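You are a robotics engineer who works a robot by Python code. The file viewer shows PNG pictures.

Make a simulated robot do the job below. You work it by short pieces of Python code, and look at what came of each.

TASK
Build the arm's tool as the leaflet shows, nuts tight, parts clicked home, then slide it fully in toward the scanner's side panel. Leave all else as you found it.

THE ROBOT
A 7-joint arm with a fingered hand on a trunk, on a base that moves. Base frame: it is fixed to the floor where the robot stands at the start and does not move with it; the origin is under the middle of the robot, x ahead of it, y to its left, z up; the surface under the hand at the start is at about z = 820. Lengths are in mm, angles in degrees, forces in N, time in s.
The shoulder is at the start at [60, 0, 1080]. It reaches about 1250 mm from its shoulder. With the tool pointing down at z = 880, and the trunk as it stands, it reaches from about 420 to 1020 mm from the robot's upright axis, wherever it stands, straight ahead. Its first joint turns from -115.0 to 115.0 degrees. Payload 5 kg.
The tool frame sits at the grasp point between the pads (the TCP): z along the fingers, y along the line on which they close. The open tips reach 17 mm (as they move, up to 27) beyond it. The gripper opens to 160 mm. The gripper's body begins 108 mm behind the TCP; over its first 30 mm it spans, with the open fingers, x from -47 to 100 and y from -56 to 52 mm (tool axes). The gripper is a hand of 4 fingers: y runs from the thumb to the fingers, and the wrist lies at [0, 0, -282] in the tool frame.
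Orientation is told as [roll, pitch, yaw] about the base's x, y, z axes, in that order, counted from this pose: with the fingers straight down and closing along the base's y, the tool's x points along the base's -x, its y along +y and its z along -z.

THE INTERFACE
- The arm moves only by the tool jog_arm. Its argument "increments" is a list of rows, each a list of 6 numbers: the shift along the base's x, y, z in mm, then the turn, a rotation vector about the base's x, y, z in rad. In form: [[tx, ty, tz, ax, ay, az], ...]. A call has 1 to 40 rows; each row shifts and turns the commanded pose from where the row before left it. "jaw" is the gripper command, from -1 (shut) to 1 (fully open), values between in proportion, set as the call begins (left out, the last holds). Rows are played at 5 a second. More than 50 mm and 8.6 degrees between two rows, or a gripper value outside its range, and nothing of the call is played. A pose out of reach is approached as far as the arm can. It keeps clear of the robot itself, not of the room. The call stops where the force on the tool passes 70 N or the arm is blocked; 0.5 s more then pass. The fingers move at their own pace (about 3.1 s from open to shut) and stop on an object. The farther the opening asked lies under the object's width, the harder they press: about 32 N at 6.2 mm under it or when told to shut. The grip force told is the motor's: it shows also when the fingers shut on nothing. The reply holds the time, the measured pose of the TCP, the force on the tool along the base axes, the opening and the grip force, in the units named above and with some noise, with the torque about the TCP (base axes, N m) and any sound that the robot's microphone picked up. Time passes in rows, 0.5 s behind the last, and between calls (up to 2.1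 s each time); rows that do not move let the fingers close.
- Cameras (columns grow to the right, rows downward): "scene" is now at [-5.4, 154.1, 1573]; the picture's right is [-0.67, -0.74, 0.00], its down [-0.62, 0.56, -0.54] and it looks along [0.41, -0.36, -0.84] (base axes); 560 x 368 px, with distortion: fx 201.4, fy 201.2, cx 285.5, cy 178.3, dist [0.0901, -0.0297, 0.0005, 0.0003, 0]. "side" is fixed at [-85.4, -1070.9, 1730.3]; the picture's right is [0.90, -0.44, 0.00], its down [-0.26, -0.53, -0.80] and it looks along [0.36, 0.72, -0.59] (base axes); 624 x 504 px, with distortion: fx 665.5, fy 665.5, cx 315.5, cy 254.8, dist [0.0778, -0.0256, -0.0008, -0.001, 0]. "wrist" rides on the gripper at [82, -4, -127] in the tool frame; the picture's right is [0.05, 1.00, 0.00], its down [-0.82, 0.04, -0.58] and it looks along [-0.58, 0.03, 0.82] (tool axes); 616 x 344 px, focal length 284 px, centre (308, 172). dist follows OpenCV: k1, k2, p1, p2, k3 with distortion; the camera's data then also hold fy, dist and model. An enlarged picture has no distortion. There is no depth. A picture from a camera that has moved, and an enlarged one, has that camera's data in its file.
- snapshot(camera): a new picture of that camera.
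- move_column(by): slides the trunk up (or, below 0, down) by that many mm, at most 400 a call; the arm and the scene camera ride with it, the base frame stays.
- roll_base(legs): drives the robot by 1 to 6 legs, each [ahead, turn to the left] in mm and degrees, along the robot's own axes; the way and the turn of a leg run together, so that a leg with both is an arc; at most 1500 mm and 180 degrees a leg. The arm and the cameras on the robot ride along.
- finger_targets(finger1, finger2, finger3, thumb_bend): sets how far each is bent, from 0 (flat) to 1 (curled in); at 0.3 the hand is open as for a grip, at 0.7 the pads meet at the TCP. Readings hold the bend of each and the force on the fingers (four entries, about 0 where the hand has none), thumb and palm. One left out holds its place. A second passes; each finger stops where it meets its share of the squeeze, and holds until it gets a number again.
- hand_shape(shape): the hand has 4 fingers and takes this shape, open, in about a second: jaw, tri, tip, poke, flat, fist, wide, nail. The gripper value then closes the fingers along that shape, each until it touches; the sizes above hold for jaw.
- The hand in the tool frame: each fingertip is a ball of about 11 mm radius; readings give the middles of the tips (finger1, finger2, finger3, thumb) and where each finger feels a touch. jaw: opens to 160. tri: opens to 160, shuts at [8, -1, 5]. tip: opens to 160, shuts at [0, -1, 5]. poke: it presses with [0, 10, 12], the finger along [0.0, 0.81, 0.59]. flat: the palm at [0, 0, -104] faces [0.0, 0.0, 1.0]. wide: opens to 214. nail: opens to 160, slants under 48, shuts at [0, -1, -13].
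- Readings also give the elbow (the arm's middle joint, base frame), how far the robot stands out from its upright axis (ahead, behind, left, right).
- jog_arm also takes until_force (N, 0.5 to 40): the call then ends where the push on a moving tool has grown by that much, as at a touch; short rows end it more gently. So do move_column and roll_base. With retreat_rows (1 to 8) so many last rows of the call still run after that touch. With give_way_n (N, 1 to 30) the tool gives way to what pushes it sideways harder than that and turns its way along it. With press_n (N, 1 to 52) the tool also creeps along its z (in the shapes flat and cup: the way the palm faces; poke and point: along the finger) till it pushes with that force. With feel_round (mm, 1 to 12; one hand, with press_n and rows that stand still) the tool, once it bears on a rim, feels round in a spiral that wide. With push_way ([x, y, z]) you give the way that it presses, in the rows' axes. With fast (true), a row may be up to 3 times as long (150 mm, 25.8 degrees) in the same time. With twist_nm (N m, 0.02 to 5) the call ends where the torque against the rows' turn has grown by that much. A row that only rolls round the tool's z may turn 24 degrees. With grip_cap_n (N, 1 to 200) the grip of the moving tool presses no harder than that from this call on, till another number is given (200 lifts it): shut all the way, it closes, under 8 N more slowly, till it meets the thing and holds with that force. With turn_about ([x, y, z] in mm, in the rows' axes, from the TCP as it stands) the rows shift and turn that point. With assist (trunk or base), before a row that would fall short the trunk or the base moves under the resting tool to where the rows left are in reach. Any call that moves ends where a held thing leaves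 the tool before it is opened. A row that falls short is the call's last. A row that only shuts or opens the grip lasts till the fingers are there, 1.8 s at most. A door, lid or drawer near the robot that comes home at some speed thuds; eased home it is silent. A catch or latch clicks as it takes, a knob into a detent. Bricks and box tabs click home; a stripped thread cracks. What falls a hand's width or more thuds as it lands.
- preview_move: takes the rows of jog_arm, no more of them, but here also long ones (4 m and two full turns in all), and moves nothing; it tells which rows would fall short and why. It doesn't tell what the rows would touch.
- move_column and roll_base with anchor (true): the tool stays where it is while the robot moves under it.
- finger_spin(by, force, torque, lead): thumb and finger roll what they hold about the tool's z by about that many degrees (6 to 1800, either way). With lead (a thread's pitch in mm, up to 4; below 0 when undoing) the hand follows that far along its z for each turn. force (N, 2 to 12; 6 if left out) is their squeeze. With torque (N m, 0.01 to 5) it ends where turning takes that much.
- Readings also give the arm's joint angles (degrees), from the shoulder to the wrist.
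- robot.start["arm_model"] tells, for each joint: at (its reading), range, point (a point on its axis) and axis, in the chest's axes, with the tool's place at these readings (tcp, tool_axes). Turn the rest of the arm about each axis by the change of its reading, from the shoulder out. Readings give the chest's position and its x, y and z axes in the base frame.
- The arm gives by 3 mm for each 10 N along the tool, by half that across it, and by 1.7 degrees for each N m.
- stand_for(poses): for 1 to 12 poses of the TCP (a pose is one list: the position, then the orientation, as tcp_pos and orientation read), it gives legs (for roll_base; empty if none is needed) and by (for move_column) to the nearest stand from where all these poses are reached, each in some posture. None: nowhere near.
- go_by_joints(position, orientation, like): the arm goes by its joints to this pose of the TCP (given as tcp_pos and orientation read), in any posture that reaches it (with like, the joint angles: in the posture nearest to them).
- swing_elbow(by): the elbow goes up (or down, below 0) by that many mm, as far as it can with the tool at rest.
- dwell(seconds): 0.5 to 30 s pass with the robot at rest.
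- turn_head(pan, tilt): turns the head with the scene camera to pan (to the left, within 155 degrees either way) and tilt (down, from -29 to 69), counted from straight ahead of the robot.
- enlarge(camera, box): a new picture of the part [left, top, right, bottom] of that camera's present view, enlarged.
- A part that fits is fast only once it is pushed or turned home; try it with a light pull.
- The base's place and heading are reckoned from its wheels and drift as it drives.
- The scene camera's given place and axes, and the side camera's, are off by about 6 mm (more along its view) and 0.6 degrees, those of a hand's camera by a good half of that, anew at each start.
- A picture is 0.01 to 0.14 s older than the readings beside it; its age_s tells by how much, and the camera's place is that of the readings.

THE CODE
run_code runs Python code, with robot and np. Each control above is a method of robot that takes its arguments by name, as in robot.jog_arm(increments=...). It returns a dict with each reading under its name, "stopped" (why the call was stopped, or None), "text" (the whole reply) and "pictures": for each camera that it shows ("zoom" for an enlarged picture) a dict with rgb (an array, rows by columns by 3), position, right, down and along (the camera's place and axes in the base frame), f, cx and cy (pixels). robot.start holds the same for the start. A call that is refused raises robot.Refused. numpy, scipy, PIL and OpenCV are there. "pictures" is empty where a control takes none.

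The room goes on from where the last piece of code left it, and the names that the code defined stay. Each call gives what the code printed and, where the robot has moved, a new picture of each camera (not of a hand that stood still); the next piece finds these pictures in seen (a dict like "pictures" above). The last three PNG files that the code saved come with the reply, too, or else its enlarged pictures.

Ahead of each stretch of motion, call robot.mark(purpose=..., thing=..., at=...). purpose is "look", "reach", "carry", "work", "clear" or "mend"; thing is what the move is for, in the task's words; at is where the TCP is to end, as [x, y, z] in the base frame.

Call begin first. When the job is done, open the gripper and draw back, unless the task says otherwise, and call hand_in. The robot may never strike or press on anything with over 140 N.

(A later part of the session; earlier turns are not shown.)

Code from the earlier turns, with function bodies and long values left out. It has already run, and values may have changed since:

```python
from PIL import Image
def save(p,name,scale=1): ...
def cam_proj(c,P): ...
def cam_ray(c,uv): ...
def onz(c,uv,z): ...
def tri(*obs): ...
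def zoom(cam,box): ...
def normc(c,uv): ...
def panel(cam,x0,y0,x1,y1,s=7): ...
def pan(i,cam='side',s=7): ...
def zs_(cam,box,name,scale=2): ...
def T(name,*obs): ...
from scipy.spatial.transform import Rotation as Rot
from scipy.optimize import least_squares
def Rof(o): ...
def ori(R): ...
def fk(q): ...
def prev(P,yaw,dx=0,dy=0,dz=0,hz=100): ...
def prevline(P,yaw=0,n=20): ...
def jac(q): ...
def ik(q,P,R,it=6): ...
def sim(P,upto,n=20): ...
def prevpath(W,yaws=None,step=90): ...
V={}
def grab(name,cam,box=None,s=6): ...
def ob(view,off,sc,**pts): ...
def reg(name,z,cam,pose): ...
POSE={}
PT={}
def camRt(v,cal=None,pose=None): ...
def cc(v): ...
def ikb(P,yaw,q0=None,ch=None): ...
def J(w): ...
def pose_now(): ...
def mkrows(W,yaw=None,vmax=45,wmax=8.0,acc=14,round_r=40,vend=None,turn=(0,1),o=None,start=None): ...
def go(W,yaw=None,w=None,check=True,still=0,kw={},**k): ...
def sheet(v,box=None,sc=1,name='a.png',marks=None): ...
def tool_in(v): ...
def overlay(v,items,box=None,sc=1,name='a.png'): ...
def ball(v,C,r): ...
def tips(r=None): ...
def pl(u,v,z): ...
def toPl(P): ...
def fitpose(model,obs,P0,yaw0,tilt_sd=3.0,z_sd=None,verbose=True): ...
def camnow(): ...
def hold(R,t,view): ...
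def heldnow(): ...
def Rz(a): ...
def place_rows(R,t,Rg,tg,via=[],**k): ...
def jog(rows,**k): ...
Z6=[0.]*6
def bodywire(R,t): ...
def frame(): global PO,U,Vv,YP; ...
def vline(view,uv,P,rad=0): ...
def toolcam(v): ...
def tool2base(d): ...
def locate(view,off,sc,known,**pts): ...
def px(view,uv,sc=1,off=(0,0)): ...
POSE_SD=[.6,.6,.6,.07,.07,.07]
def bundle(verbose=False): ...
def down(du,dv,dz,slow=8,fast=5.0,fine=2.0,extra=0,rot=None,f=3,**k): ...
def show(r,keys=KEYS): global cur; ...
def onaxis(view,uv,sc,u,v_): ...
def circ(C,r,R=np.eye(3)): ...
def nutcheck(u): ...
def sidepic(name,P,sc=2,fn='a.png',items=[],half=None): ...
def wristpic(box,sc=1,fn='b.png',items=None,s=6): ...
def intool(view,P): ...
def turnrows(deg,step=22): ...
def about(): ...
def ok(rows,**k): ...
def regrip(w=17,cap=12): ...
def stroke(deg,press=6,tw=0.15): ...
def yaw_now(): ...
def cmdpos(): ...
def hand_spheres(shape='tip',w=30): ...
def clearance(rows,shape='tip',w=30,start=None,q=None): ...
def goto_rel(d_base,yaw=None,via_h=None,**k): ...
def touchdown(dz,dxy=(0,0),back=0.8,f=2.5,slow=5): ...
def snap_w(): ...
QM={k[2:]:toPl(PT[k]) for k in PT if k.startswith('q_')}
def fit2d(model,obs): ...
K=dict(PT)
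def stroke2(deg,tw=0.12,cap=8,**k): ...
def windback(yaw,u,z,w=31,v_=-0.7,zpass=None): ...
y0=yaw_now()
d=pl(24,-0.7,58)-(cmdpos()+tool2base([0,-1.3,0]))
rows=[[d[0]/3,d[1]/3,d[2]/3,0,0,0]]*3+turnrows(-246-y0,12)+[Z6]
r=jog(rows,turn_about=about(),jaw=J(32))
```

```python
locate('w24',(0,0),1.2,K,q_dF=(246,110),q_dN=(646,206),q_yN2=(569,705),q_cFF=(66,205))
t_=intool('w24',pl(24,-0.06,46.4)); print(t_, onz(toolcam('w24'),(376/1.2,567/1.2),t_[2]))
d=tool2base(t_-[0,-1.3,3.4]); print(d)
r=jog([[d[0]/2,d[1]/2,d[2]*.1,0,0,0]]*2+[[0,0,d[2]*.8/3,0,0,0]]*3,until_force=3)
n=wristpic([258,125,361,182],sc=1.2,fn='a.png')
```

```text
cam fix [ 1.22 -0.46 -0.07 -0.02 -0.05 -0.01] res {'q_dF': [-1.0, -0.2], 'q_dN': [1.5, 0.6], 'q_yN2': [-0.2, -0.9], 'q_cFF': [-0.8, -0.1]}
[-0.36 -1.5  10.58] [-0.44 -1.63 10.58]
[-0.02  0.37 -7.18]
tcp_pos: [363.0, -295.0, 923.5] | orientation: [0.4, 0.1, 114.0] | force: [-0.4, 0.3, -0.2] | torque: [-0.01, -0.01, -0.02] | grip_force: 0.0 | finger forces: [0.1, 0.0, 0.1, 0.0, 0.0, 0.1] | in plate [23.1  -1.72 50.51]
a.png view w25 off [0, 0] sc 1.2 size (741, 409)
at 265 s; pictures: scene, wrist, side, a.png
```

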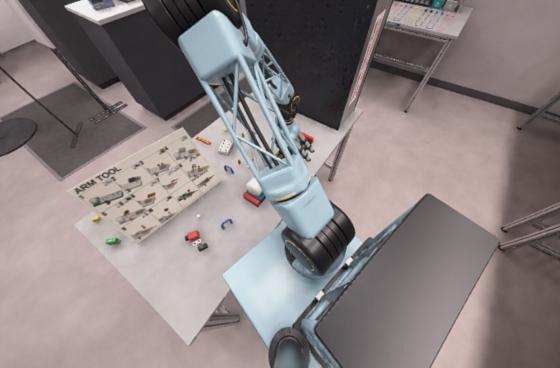

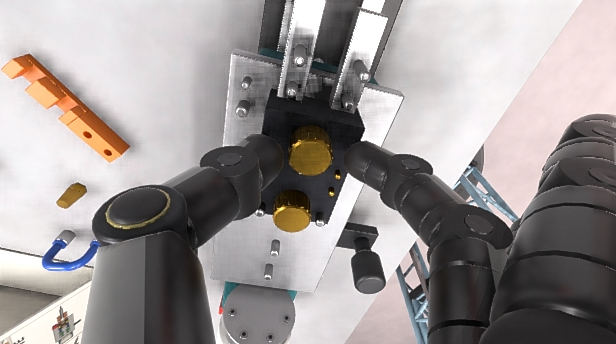

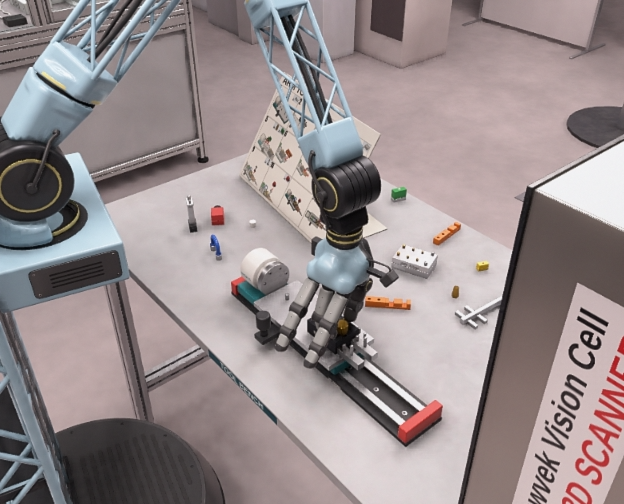

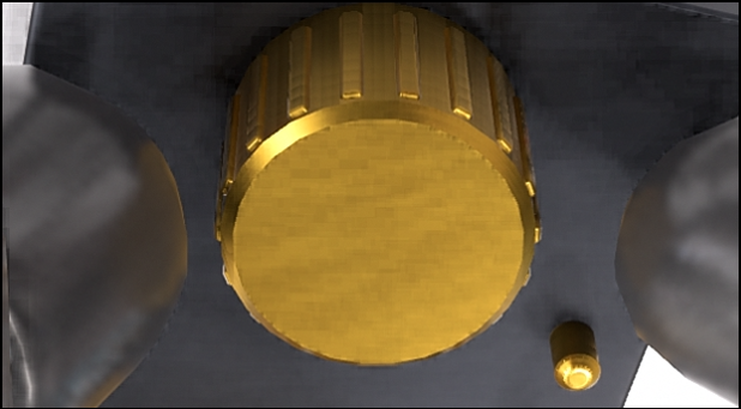

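```python
robot.mark(purpose='work',thing='second brass nut (screw tight)',at=list(pl(24,0,50)))
r=jog([Z6]*3,jaw=-1,grip_cap_n=32)
n=wristpic([258,115,361,172],sc=1.0,fn='a.png')
r=jog([[0,0,0,0,0,np.radians(-2.5)]]*10,turn_about=about(),twist_nm=0.4)
n=wristpic([258,115,361,172],sc=1.0,fn='b.png')
```

```text
tcp_pos: [362.5, -295.0, 923.9] | orientation: [0.4, 0.1, 114.0] | force: [1.5, 1.5, 0.0] | torque: [-0.01, -0.04, -0.02] | grip_force: 32.0 | finger forces: [0.0, 26.8, 0.0, 0.0, 28.6, 0.0] | in plate [22.98 -2.21 50.91]
  extra: {'mean force': [0.99, 0.92, 0.03], 'touch': [None, [1.2, 10.5, 6.3], None, [0.0, -12.9, 6.9]]}
a.png view w26 off [0, 0] sc 1.0 size (618, 342)
tcp_pos: [361.2, -295.8, 929.4] | orientation: [-0.1, 0.0, 89.9] | force: [-3.3, -1.2, 18.9] | torque: [0.0, -0.08, 0.35] | grip_force: 31.9 | finger forces: [0.1, 29.9, 0.0, 0.1, 36.5, 0.0] | in plate [23.47 -3.66 56.41]
  extra: {'touch': [None, [-1.8, 7.4, 14.3], None, [-0.6, -15.2, 14.1]]}
b.png view w27 off [0, 0] sc 1.0 size (618, 342)
at 271 s; pictures: scene, wrist, side, a.png, b.png
```

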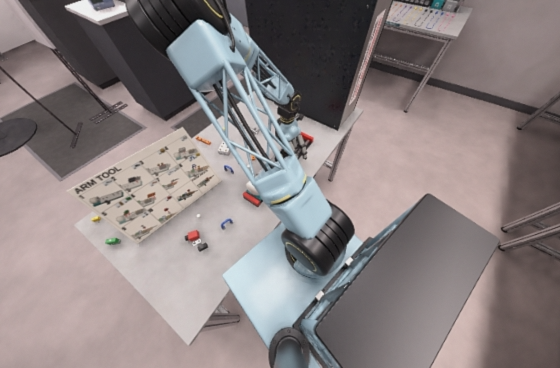

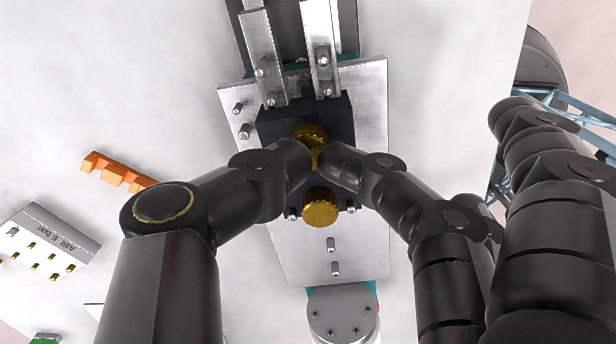

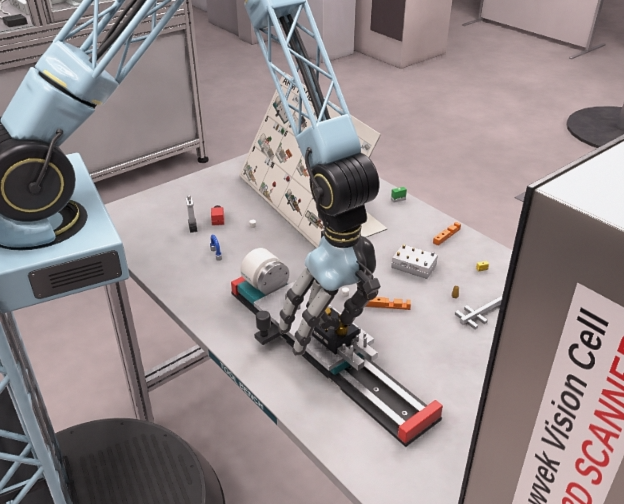

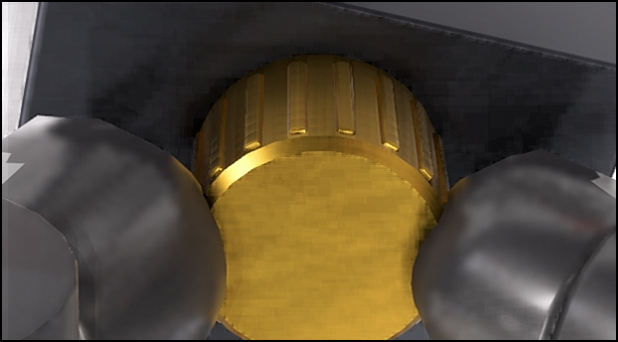

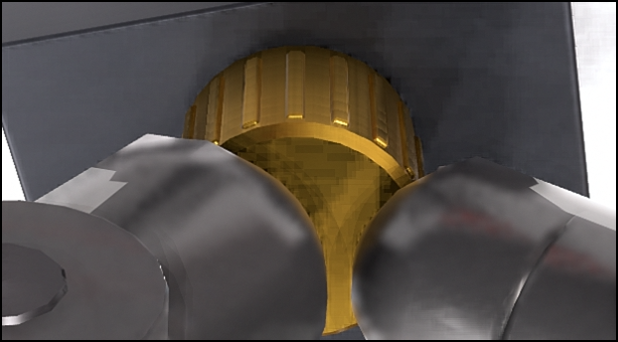

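```python
robot.mark(purpose='clear',thing='second brass nut',at=list(pl(24,0,100)))
r=jog([[0,0,3,0,0,0],[0,0,4,0,0,0],[0,0,6,0,0,0]],jaw=J(40))
mc=(PT['mvF1']+PT['mvF2']+PT['mvN1']+PT['mvN2'])/4
du=(PT['mnF']+PT['mnN']-PT['msF']-PT['msN']); ym=np.degrees(np.arctan2(du[1],du[0])); print(mc,ym,yaw_now())
W=[np.array(cur['tcp_pos'])+[0,0,55],[560,-200,985],[mc[0]+8,mc[1]-12,935]]
rows=mkrows(W,ym,round_r=50,turn=(.08,.75)); c1=clearance(rows,w=100)
c2=clearance(rows+mkrows([[mc[0],mc[1],850]],None,start=W[-1]),shape='jaw',w=160)
assert min(c1,c2)>12
robot.mark(purpose='reach',thing='air manifold',at=[mc[0],mc[1],850])
r=go(W,yaw=ym,round_r=50,turn=(.08,.75),w=100)
r=show(robot.hand_shape(shape='jaw')); print(cur['joint angles'])
n=wristpic([250,20,370,150],sc=1.4,fn='a.png')
```

```text
tcp_pos: [361.6, -294.8, 936.4] | orientation: [0.1, -0.1, 89.0] | force: [-0.1, -0.5, 0.0] | torque: [0.02, -0.03, -0.01] | grip_force: 0.0 | finger forces: [0.0, 0.0, 0.0, 0.0, 0.0, 0.0] | in plate [22.59 -3.04 63.41]
[ 657.08 -107.    858.22] -55.56564889122883 -271.0
clear {('hand', 'leaflet'): (58, 32)} q end [  7.  46.  -3.  89.   4.  45. -46.]
clear {('hand', 'leaflet'): (40, 37), ('hand', 'flange'): (101, 18), ('arm', 'leaflet'): (106, 37)} q end [  6.  52.  -3.  90.   4.  38. -46.]
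tcp_pos: [664.5, -119.4, 934.3] | orientation: [-0.2, 0.1, -55.7] | force: [-0.4, 0.1, 0.7] | torque: [0.03, 0.01, 0.02] | grip_force: 0.2 | finger forces: [0.0, 0.0, 0.0, 0.0, 0.0, 0.0] | in plate [-79.84 331.66  61.31]
tcp_pos: [664.8, -119.1, 934.2] | orientation: [-0.1, 0.1, -55.7] | force: [-1.0, -0.5, -0.1] | torque: [0.03, -0.01, 0.01] | grip_force: 0.0 | finger forces: [0.0, 0.0, 0.0, 0.1, 0.0, 0.0] | in plate [-80.07 332.02  61.21]
[7.1, 46.3, -2.9, 88.9, 3.0, 45.0, -45.5]
a.png view w28 off [0, 0] sc 1.4 size (1007, 1092)
at 280 s; pictures: scene, wrist, side, a.png
```

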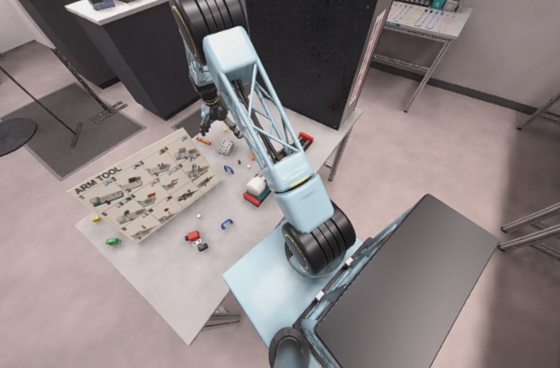

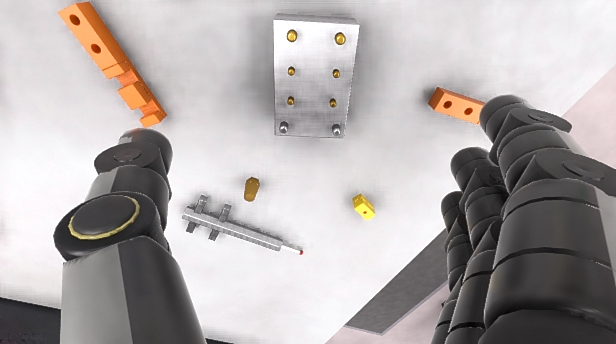

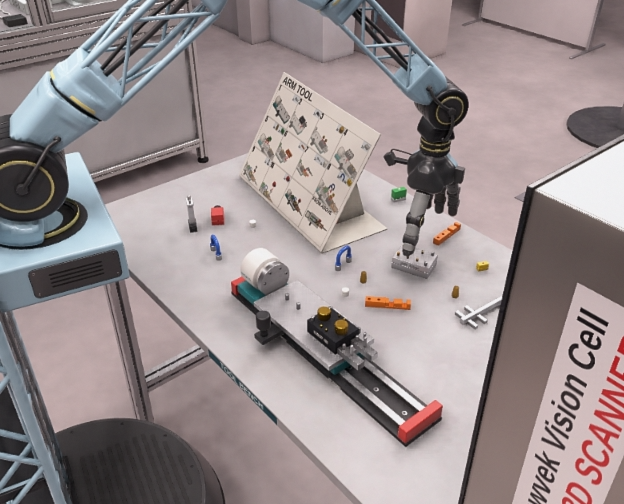

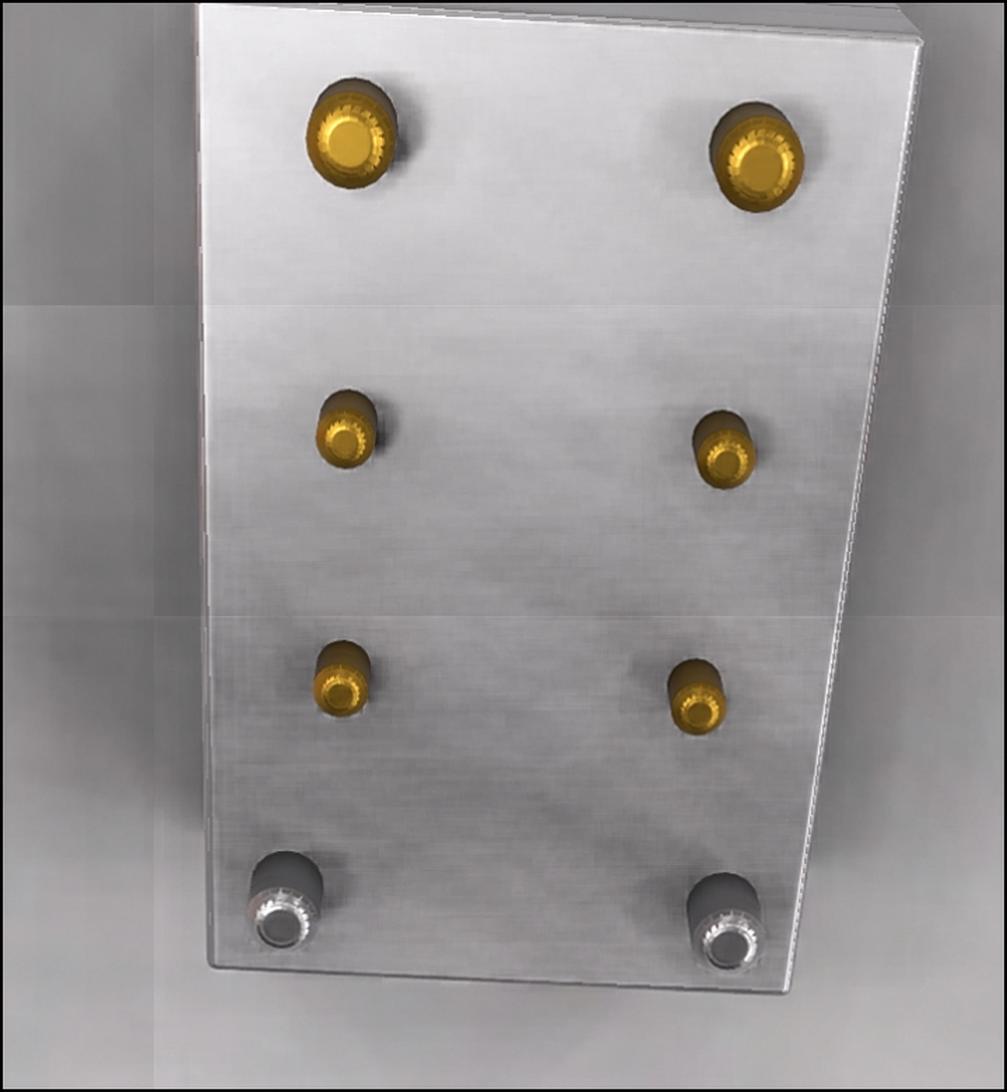

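```python
ob('w28',(0,0),1.4,msN=(350,143),msF=(759,168),mvN1=(344,444),mvF1=(727,466),mvN2=(340,697),mvF2=(699,714),mnN=(280,926),mnF=(728,948),mcRF=(923,40),mcFN=(208,966),mcFF=(790,993))
ob('s1',(0,0),1.2,mcRF=(557,497),mcFN=(743,671),mcFF=(809,574))
bundle(); frame(); print(PO,YP)
mc=(PT['mvF1']+PT['mvF2']+PT['mvN1']+PT['mvN2'])/4; du=(PT['mnF']+PT['mnN']-PT['msF']-PT['msN']); ym=np.degrees(np.arctan2(du[1],du[0]))
Om=np.array([mc[0],mc[1],PT['mcFF'][2]-29.7]); print(Om,ym)
MAN={k:Rz(ym).T@(PT[k]-Om) for k in ('msN','msF','mvN1','mvF1','mvN2','mvF2','mnN','mnF','mcRF','mcFN','mcFF')}
for k in MAN: print(k,MAN[k])
im,z=panel('side',298,228,396,272,14); Image.fromarray(im).save('a.png')
for k in ('pin1','pin2'): print(k,toPl(PT[k]))
```

```text
wrist [-3.91 -2.99  0.21 -0.17  0.22 -0.11] +- [0.48 0.63 0.76 0.07 0.07 0.06]
big [('c1', 'mpin2', [-0.3, 3.1])]
[ 359.43 -272.22  872.98] -76.96694603918395
[ 657.18 -107.4   820.95] -55.655427982627785
msN [-34.01 -15.95  37.76]
msF [-34.01  15.78  38.22]
mvN1 [-10.97 -15.98  37.28]
mvF1 [-10.93  15.97  37.34]
mvN2 [ 11.   -15.92  37.26]
mvF2 [10.89 15.94 37.31]
mnN [ 32.92 -21.01  38.98]
mnF [32.86 20.85 39.16]
mcRF [-42.42  28.49  30.02]
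mcFN [ 42.31 -28.6   30.11]
mcFF [42.38 28.88 29.7 ]
pin1 [-136.68   -0.06   14.33]
pin2 [-100.53   -0.12   14.33]
at 280 s; pictures: a.png
```

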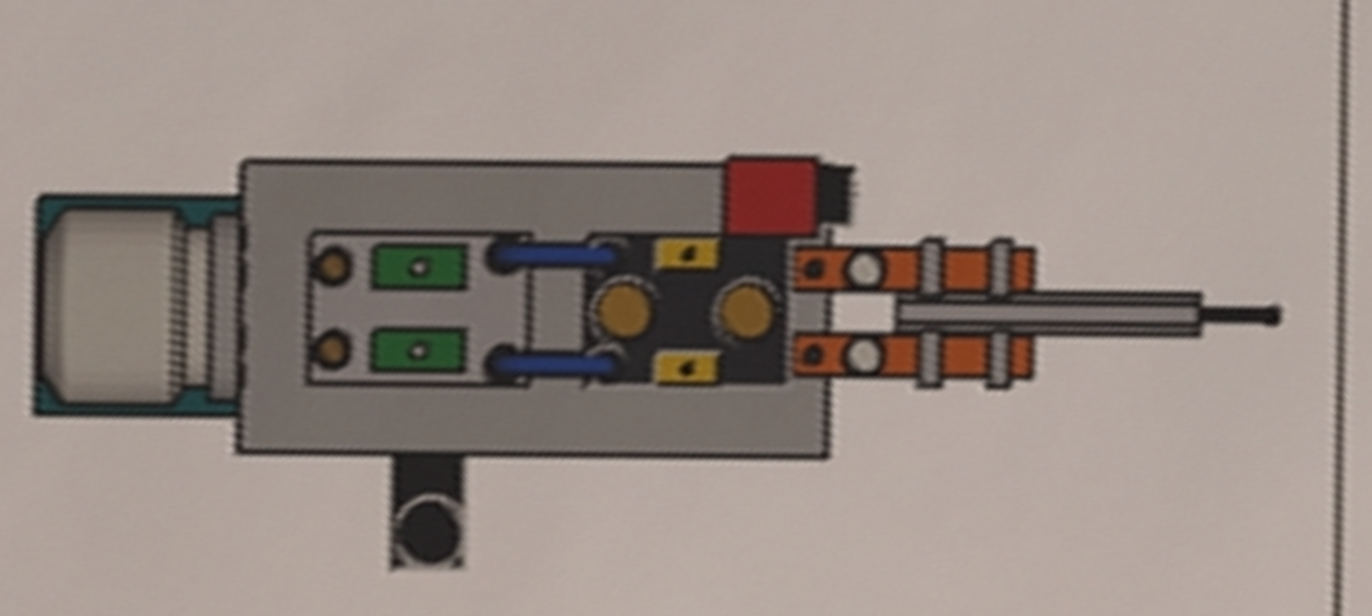

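```python
t_=intool('w28',Om+[0,0,28.5]); d=tool2base(t_); print(d)
r=goto_rel(d,yaw=ym,via_h=35,w=80,vmax=14,acc=5,turn=(0,.5),round_r=20,still=1)
r=jog([Z6],jaw=-1,grip_cap_n=200)
robot.mark(purpose='carry',thing='air manifold',at=list(pl(-104,0,29)))
W=[np.array(cur['tcp_pos'])+[0,-3,70],pl(-104,120,85),pl(-104,0,58)]
rows=mkrows(W,YP,round_r=45); assert clearance(rows,'jaw',60)>10
r=go(W,yaw=YP,round_r=45,still=2,acc=10)
n=wristpic([240,35,385,225],sc=1.0,fn='a.png')
sidepic('s8',pl(-104,0,45),sc=2,fn='b.png')
```

```text
[ -7.99  11.21 -84.71]
tcp_pos: [657.1, -107.9, 851.4] | orientation: [-0.1, 0.1, -55.7] | force: [0.0, -0.5, 0.2] | torque: [0.0, -0.03, 0.03] | grip_force: 0.2 | finger forces: [0.0, 0.0, 0.0, 0.1, 0.0, 0.0] | in plate [-92.96 327.06 -21.58]
tcp_pos: [657.1, -107.9, 850.9] | orientation: [0.0, 0.1, -55.9] | force: [0.6, 0.0, -0.5] | torque: [0.02, 0.0, 0.01] | grip_force: 32.1 | finger forces: [10.1, 10.1, 10.1, 0.1, 30.6, 0.1] | in plate [-92.96 327.06 -22.08]
  extra: {'mean force': [0.18, 0.22, 0.11], 'touch': [[30.4, 29.1, 5.8], [-0.5, 29.1, 5.7], [-29.9, 29.1, 6.1], [-0.1, -28.8, 3.7]]}
clear {('hand', 'leaflet'): (41, 0), ('hand', 'flange'): (31, 11), ('arm', 'leaflet'): (113, 0)} q end [ 17.  25.  -7. 136.   9.  19. -44.]
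tcp_pos: [337.5, -169.8, 930.0] | orientation: [0.2, 0.2, -76.5] | force: [0.3, -0.1, -3.9] | torque: [-0.03, -0.01, 0.0] | grip_force: 32.5 | finger forces: [10.0, 10.2, 10.2, 0.0, 30.6, 0.1] | in plate [-104.72    1.73   57.02]
  extra: {'mean force': [-0.58, -0.13, -3.98], 'touch': [[29.6, 29.0, 6.4], [-0.3, 29.1, 5.9], [-30.3, 28.8, 6.8], [0.6, -29.3, 3.7]]}
a.png view w29 off [0, 0] sc 1.0 size (869, 1140)
b.png view s8 off [0, 0] sc 2 size (1246, 1006)
at 288 s; pictures: scene, wrist, side, a.png, b.png
```

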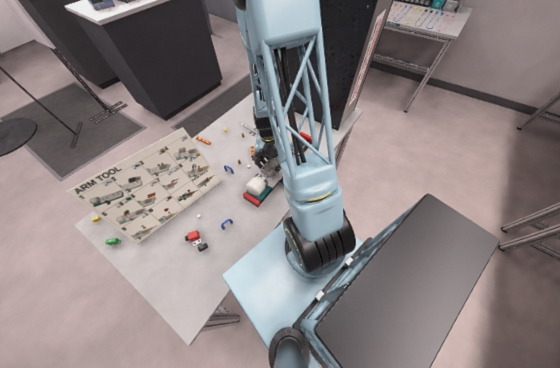

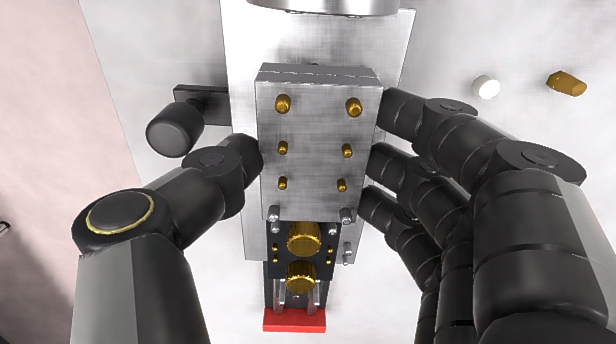

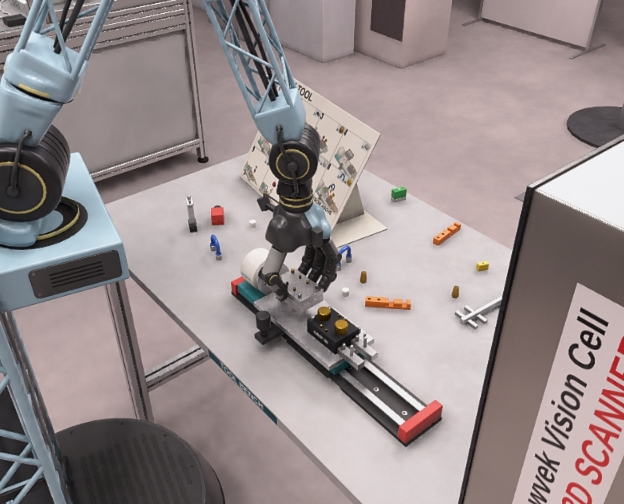

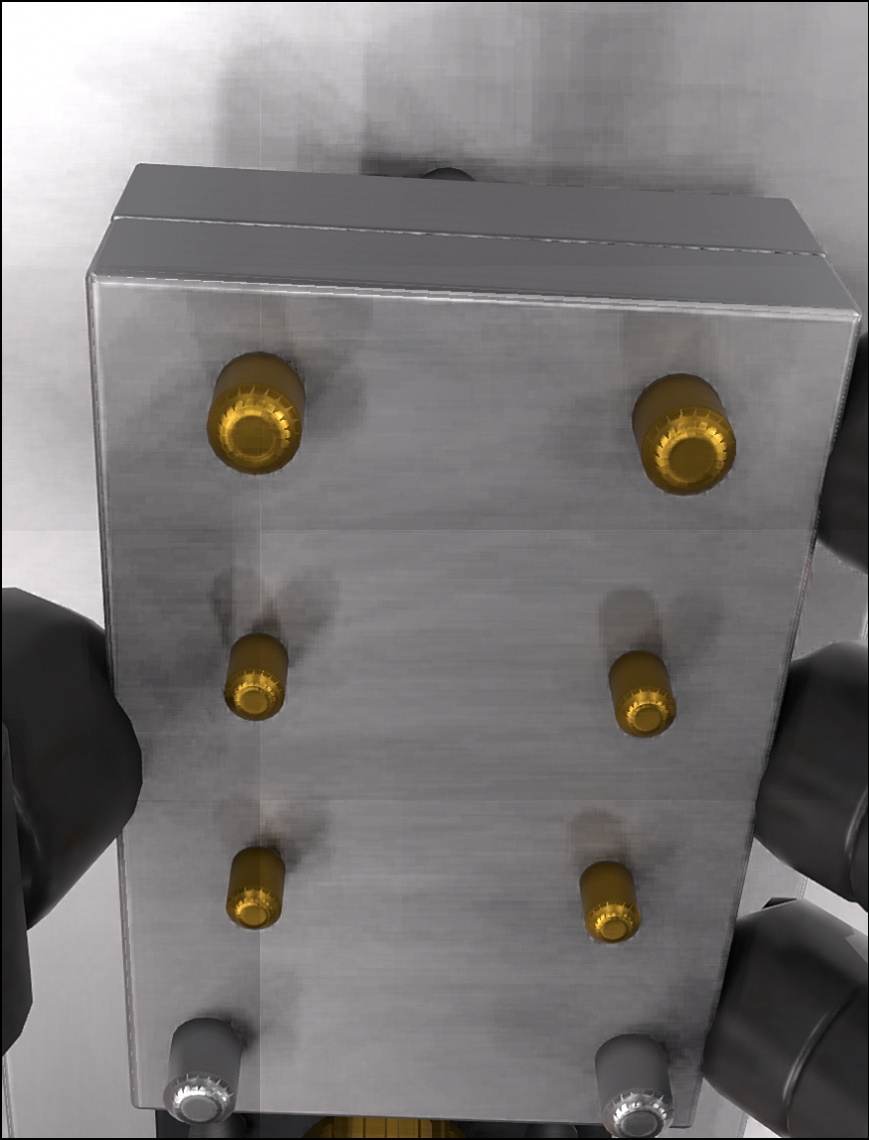

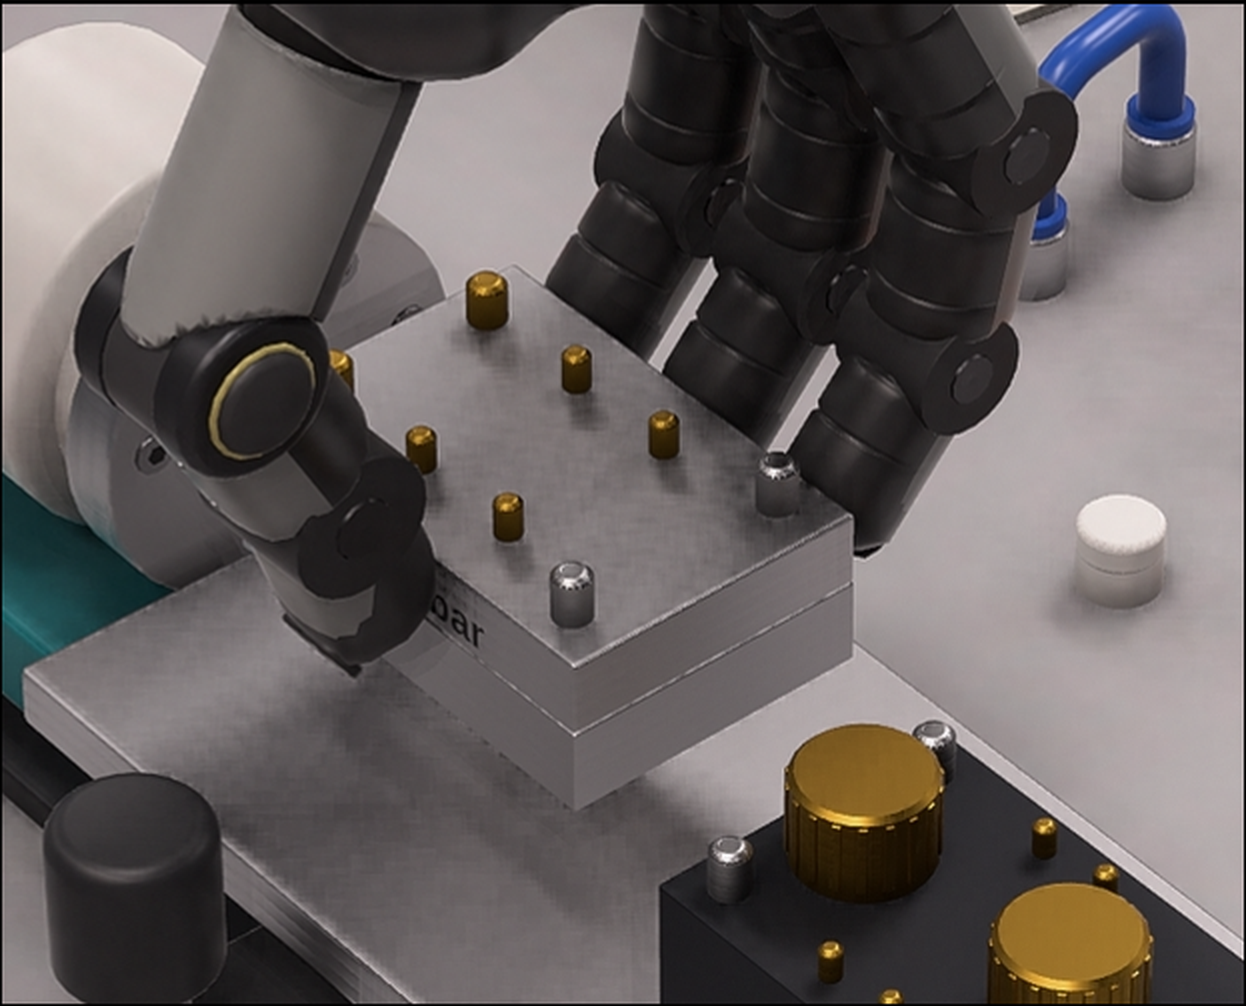

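```python
v=grab('w29b','wrist',[258,215,361,272]); v['pose']=V['w29']['pose']; sheet('w29b',None,2,'a.png')
```

```text
a.png view w29b off [0, 0] sc 2 size (1234, 684)
at 288 s; pictures: a.png
```

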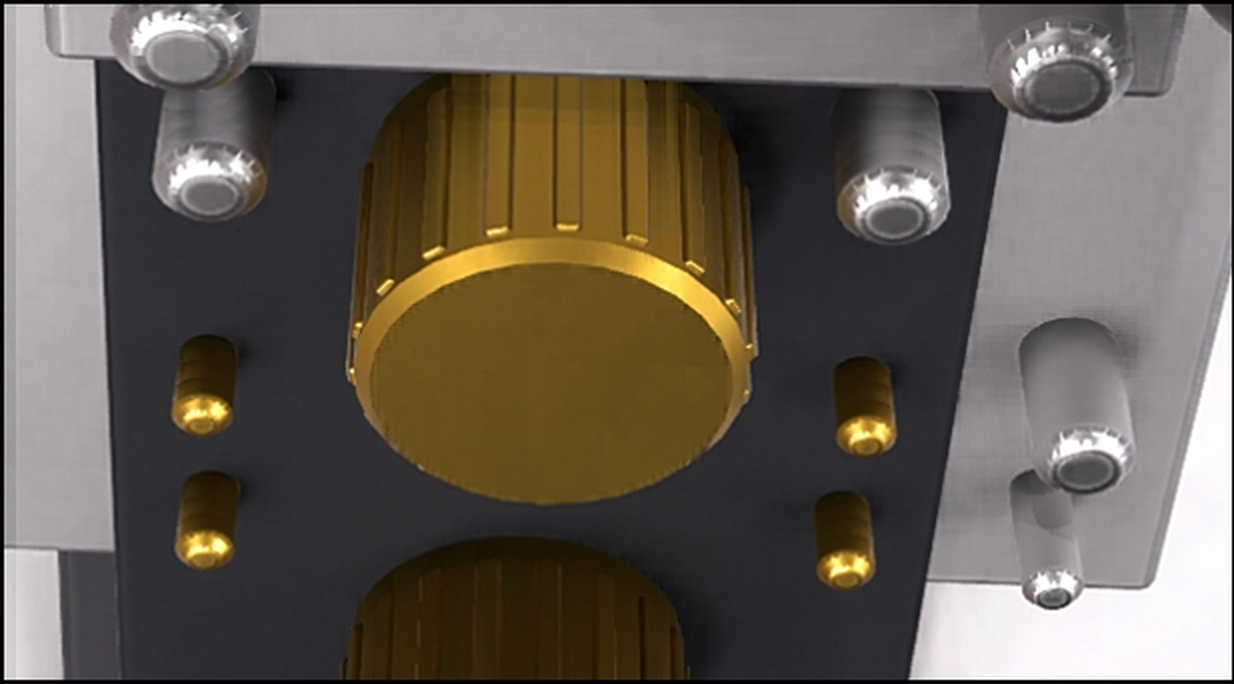

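```python
B=fit2d(QM,[('s8',(0,0),2,dict(pN=(729,846),pF=(935,730),yN1=(831,948),yF1=(1045,824),yF2=(1106,870),cRN=(660,886)))])
K.update(PT); K.update({'q_'+k:p for k,p in B.items()})
def joint(model,obs,fixed,P0,yaw0,tilt_sd=3.0):
    """object pose and the wrist camera's pose error together; obs/fixed: (view,off,sc,{name:uv})"""
    pose=[V[o[0]]['pose'] for o in obs+fixed if V[o[0]]['cam']=='wrist'][0]
    def prep(L,D): return [(V[v],np.array([D[k] for k in d],float),np.array([(off[0]+p[0]/sc,off[1]+p[1]/sc) for p in d.values()]),list(d)) for v,off,sc,d in L]
    A,Fx=prep(obs,model),prep(fixed,K)
    def cam(v,x):
        R,t=camRt(v,None,x[6:] if v['cam']=='wrist' else None); return dict(position=t,right=R[:,0],down=R[:,1],along=R[:,2],f=v['f'],cx=v['cx'],cy=v['cy'])
    def RT(x): return Rot.from_euler('zxy',[x[5],x[3],x[4]],degrees=True).as_matrix(),x[:3]
    def errs(x):
        R,t=RT(x); return [(v,ks,cam_proj(cam(v,x),M@R.T+t)-uv) for v,M,uv,ks in A]+[(v,ks,cam_proj(cam(v,x),M)-uv) for v,M,uv,ks in Fx]
    def res(x): return np.concatenate([e.ravel()/(1.8 if v['cam']=='wrist' else 0.7) for v,_,e in errs(x)]+[x[3:5]/tilt_sd,[(x[5]-yaw0)/30],x[6:]/POSE_SD])
    s=least_squares(res,np.r_[P0,0,0,yaw0,np.zeros(6)],loss='soft_l1',f_scale=2.5); POSE[pose]=s.x[6:]; R,t=RT(s.x)
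    sd=np.sqrt(np.diag(np.linalg.inv(s.jac.T@s.jac)))
    print('in plate',toPl(t),'dyaw %.2f'%((s.x[5]-YP+180)%360-180),'tilt',s.x[3:5],'sd',sd[:6],'cam',s.x[6:9])
    print(' res',{v['name']+':'+k:e.round(1).tolist() for v,ks,E in errs(s.x) for k,e in zip(ks,E) if np.linalg.norm(e)>(4 if v['cam']=='wrist' else 1.5)})
    return R,t
MAN=dict(msN=(-34,-16,38),msF=(-34,16,38),mvN1=(-11,-16,37.3),mvF1=(-11,16,37.3),mvN2=(11,-16,37.3),mvF2=(11,16,37.3),mnN=(33,-21,39.1),mnF=(33,21,39.1))
Rm,tm=joint(MAN,[('w29',(0,0),1,dict(msN=(253,437),msF=(691,458),mvN1=(254,701),mvF1=(647,719),mvN2=(253,914),mvF2=(613,928),mnN=(198,1107),mnF=(640,1123))),
  ('s8',(0,0),2,dict(msF=(486,279),mvF1=(576,351),mvF2=(664,417),mvN1=(421,432),mvN2=(508,499),mnN=(572,569),mnF=(777,459)))],
  [('w29b',(0,0),2,dict(q_pN=(208,196),q_pF=(895,218),q_yN1=(202,423),q_yN2=(204,559),q_yF1=(868,445),q_yF2=(846,579),mpin1=(1087,471),mpin2=(1053,597)))],pl(-104,0,28),YP)
def corr(R,t,u,v_,dyaw=0,tilt=True):
    Rg=Rz(YP+dyaw); dR=Rg@R.T
    if not tilt: dR=Rz(Rot.from_matrix(dR).as_euler('zxy',degrees=True)[0])
    a=toPl(t); return u-a[0],v_-a[1],Rot.from_matrix(dR).as_rotvec(),[float(x) for x in t-np.array(cur['tcp_pos'])]
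du,dv,rv,ab=corr(Rm,tm,-104.4,-0.1); print(du,dv,np.degrees(rv))
```

```text
shift [ 0.51 -0.39  0.42] rms 0.32
in plate [-104.26    0.8    28.24] dyaw 0.53 tilt [ 0.1  -0.19] sd [0.19 0.17 0.13 0.21 0.26 0.11] cam [-0.11 -0.49  0.42]
 res {}
-0.13879347626216543 -0.899241598090169 [-0.1   0.19 -0.53]
at 288 s; pictures: none, as the robot has not moved
```

```python
print(cam_proj(cc('s8'),PT['pcRN'])*2)
r=down(du,dv,13.9,slow=3,extra=15,f=6,fine=2,rot=rv,turn_about=ab)
print('bottom now',28.24-(57.02-toPl(cur['tcp_pos'])[2]))
```

```text
[[ 19.62 665.97]]
tcp_pos: [336.2, -171.1, 901.6] | orientation: [0.1, 0.3, -77.1] | force: [-0.2, -0.8, -3.0] | torque: [-0.01, -0.03, -0.02] | grip_force: 32.5 | finger forces: [10.1, 10.2, 10.3, 0.0, 30.7, 0.0] | in plate [-103.75    0.17   28.62]
  extra: {'touch': [[30.3, 28.7, 5.4], [0.2, 29.2, 5.6], [-30.3, 29.0, 6.2], [-0.2, -29.5, 3.8]]}
bottom now -0.16157678074992887
at 290 s; pictures: scene, wrist, side
```

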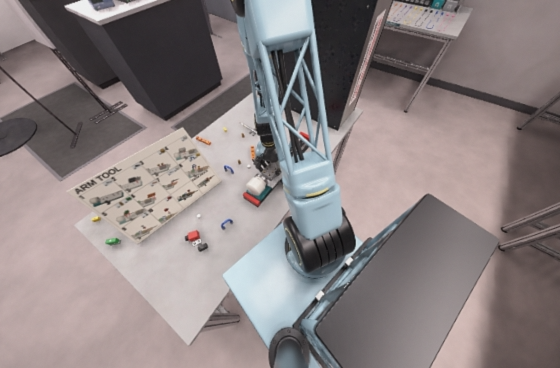

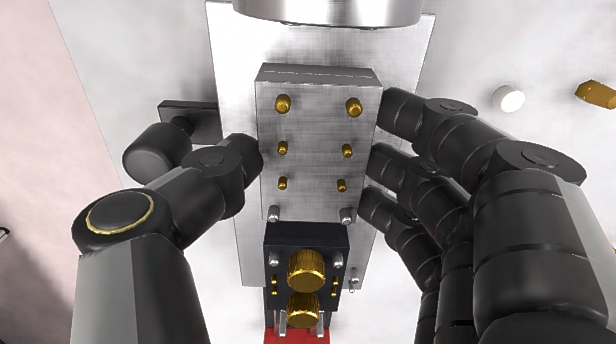

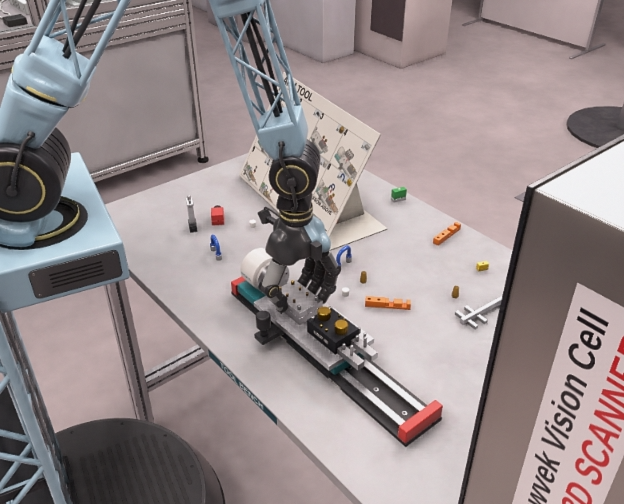

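```python
robot.mark(purpose='work',thing='air manifold (press home)',at=list(pl(-104,0,27)))
r=jog([Z6]*7,press_n=25); print([l for l in r['text'].split('\n') if 'sound' in l or 'click' in l or 'heard' in l])
```

```text
tcp_pos: [334.6, -169.6, 901.8] | orientation: [0.2, 0.2, -77.0] | force: [-2.0, 0.7, 20.5] | torque: [0.01, -0.02, 0.03] | grip_force: 31.7 | finger forces: [11.3, 11.4, 11.2, 0.0, 35.1, 0.0] | in plate [-105.57   -1.05   28.82]
  extra: {'mean force': [-1.11, 0.58, 17.92], 'touch': [[30.4, 29.4, 5.7], [0.3, 29.2, 5.7], [-30.3, 29.0, 6.1], [0.4, -28.9, 3.7]]}
[]
at 292 s; pictures: scene, wrist, side
```

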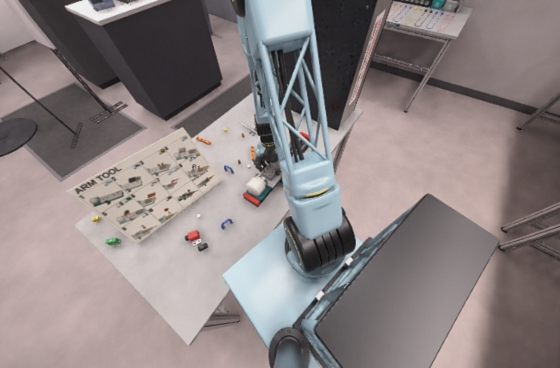

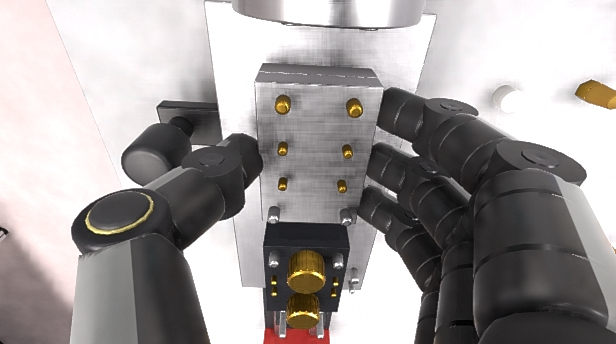

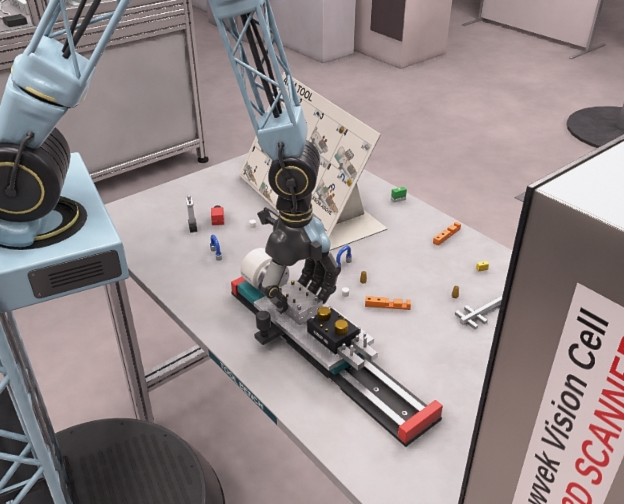

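```python
def marks(model,R,t,col='lime'): return [([R@np.array(p)+t],col) for p in model.values()]
def boxwire(R,t,x0,x1,y0,y1,z0,z1,col='red'):
    it=[(np.array([[x0,y0,z],[x1,y0,z],[x1,y1,z],[x0,y1,z],[x0,y0,z]])@R.T+t,col) for z in (z0,z1)]
    return it
sidepic('s8',pl(-104,0,20),sc=3,half=(220,170),items=marks(MAN,Rz(YP),pl(-104.4,0,0))+boxwire(Rz(YP),pl(-104.4,0,0),-43,43,-29,29,0,30)); print(r['text'])
```

```text
a.png view s8 off [51, 98] sc 3 size (1320, 1020)
clock: 291.8
tcp_pos: [334.6, -169.6, 901.8]
orientation: [0.2, 0.2, -77.0]
force: [-2.0, 0.7, 20.5]
mean force: [-1.11, 0.58, 17.92]
torque: [0.01, -0.02, 0.03]
gripper_width: 52.4
grip_force: 31.7
shape: jaw
bend: [0.57, 0.57, 0.57, 0.57]
finger forces: [11.3, 11.4, 11.2, 0.0, 35.1, 0.0]
fingertips: [[29.5, 35.9, 6.1], [-0.2, 35.3, 5.8], [-29.7, 36.8, 6.0], [-0.5, -38.3, 3.5]]
touch: [[30.4, 29.4, 5.7], [0.3, 29.2, 5.7], [-30.3, 29.0, 6.1], [0.4, -28.9, 3.7]]
joint angles: [18.5, 28.7, -4.9, 136.0, 9.9, 15.4, -45.3]
elbow: [190.5, -92.2, 1615.7]
joints allow a turn about the tool's z of: [280.0, -200.0]
trunk travel left (down, up): [-553.0, 437.0]
robot x, y, heading: [-129.6, -1.1, 0.0]
stands out: [556.0, 310.0, 350.0, 350.0]
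chest position: [-131.0, 0.1, 1198.8]
chest axes: [[1.0, -0.0015, 0.0007], [0.0015, 1.0, -0.0003], [-0.0006, 0.0003, 1.0]]
head pan, tilt: [-41.9, 57.0]
at 292 s; pictures: a.png
```

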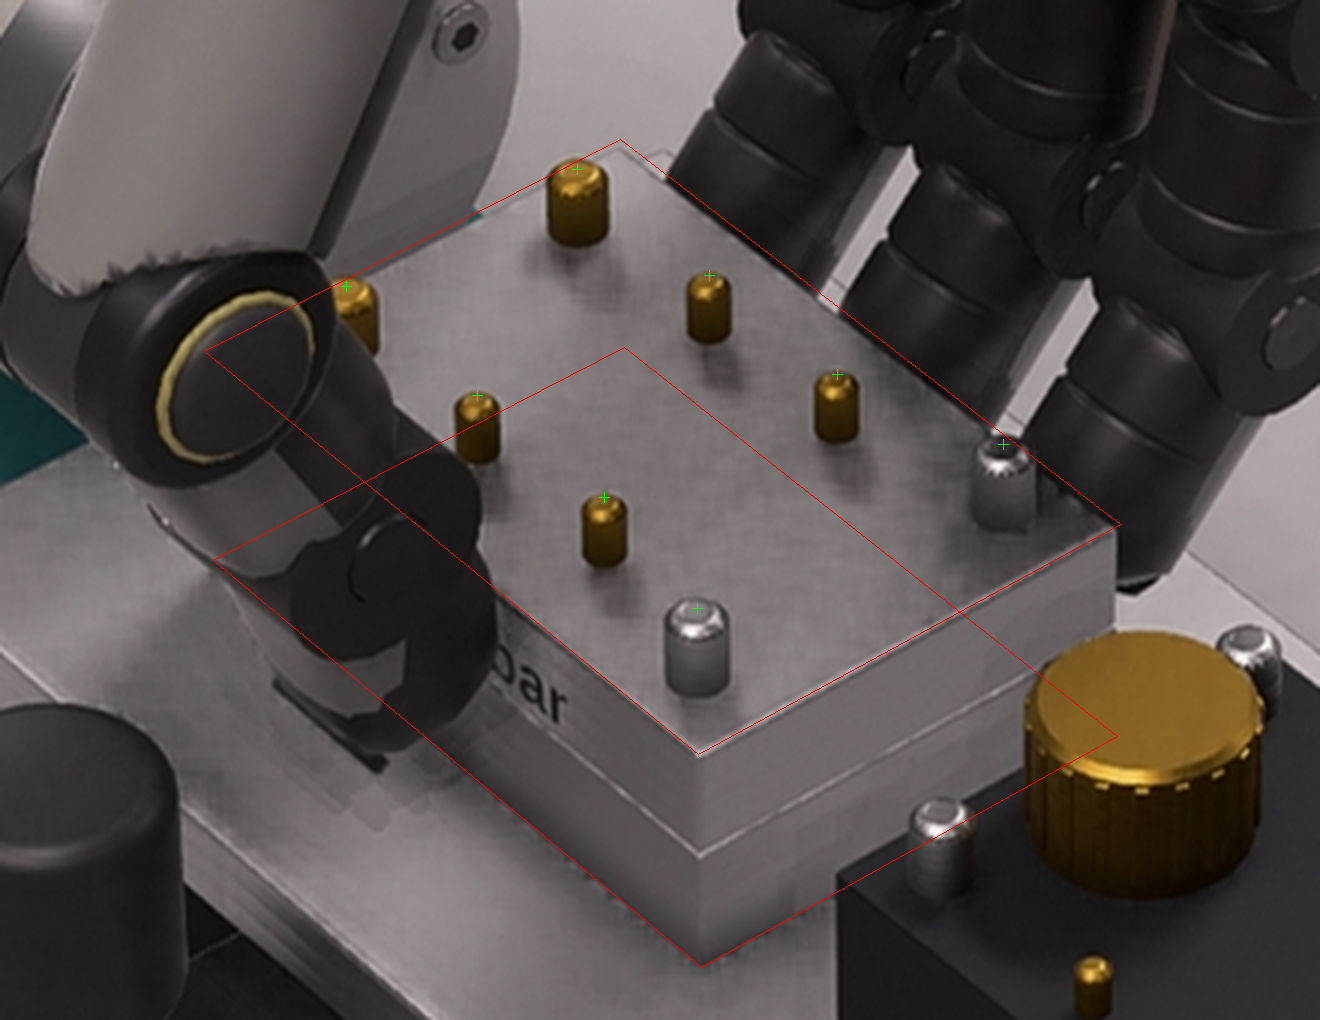

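```python
robot.mark(purpose='work',thing='air manifold (light pull to check)',at=list(pl(-104,0,31)))
r=jog([[0,0,3.5,0,0,0],[0,0,3.5,0,0,0],[0,0,1.5,0,0,0],[0,0,1.5,0,0,0],Z6,Z6])
```

```text
tcp_pos: [336.1, -170.5, 903.2] | orientation: [0.0, 0.3, -77.1] | force: [-0.6, -2.1, -3.3] | torque: [0.0, 0.0, 0.0] | grip_force: 31.9 | finger forces: [10.6, 10.7, 10.5, 0.1, 32.6, 0.1] | in plate [-104.36    0.21   30.22]
  extra: {'mean force': [-0.54, -1.5, -3.88], 'touch': [[30.5, 28.9, 6.3], [-0.5, 28.6, 6.3], [-29.9, 28.7, 6.2], [-0.3, -29.0, 4.7]]}
at 293 s; pictures: scene, wrist, side
```

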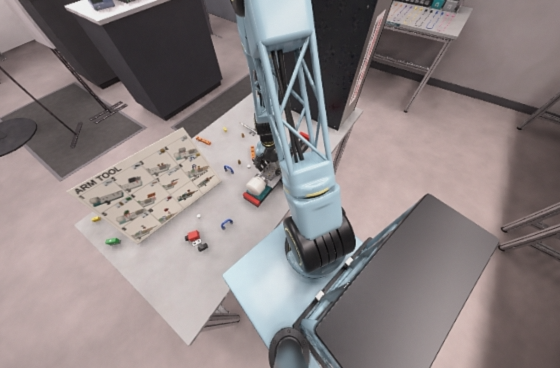

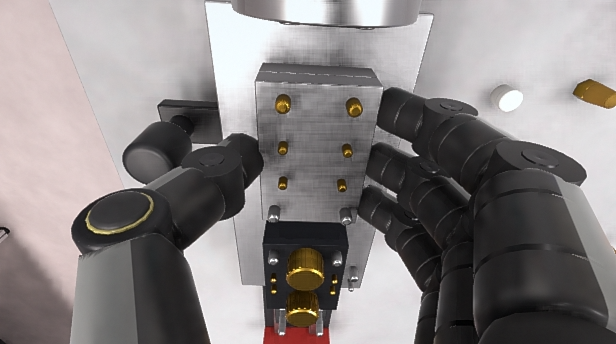

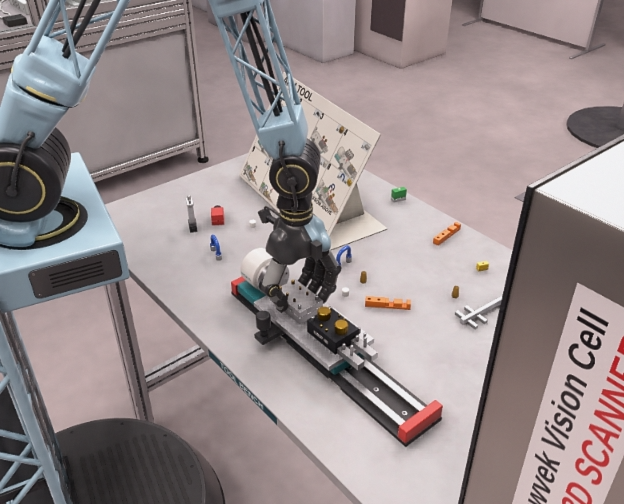

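```python
sidepic('s8',pl(-104,0,20),sc=3,half=(130,170),items=marks(MAN,Rz(YP),pl(-104.4,0,0))+boxwire(Rz(YP),pl(-104.4,0,0),-43,43,-29,29,0,30))
```

```text
a.png view s8 off [141, 98] sc 3 size (780, 1020)
at 293 s; pictures: a.png
```

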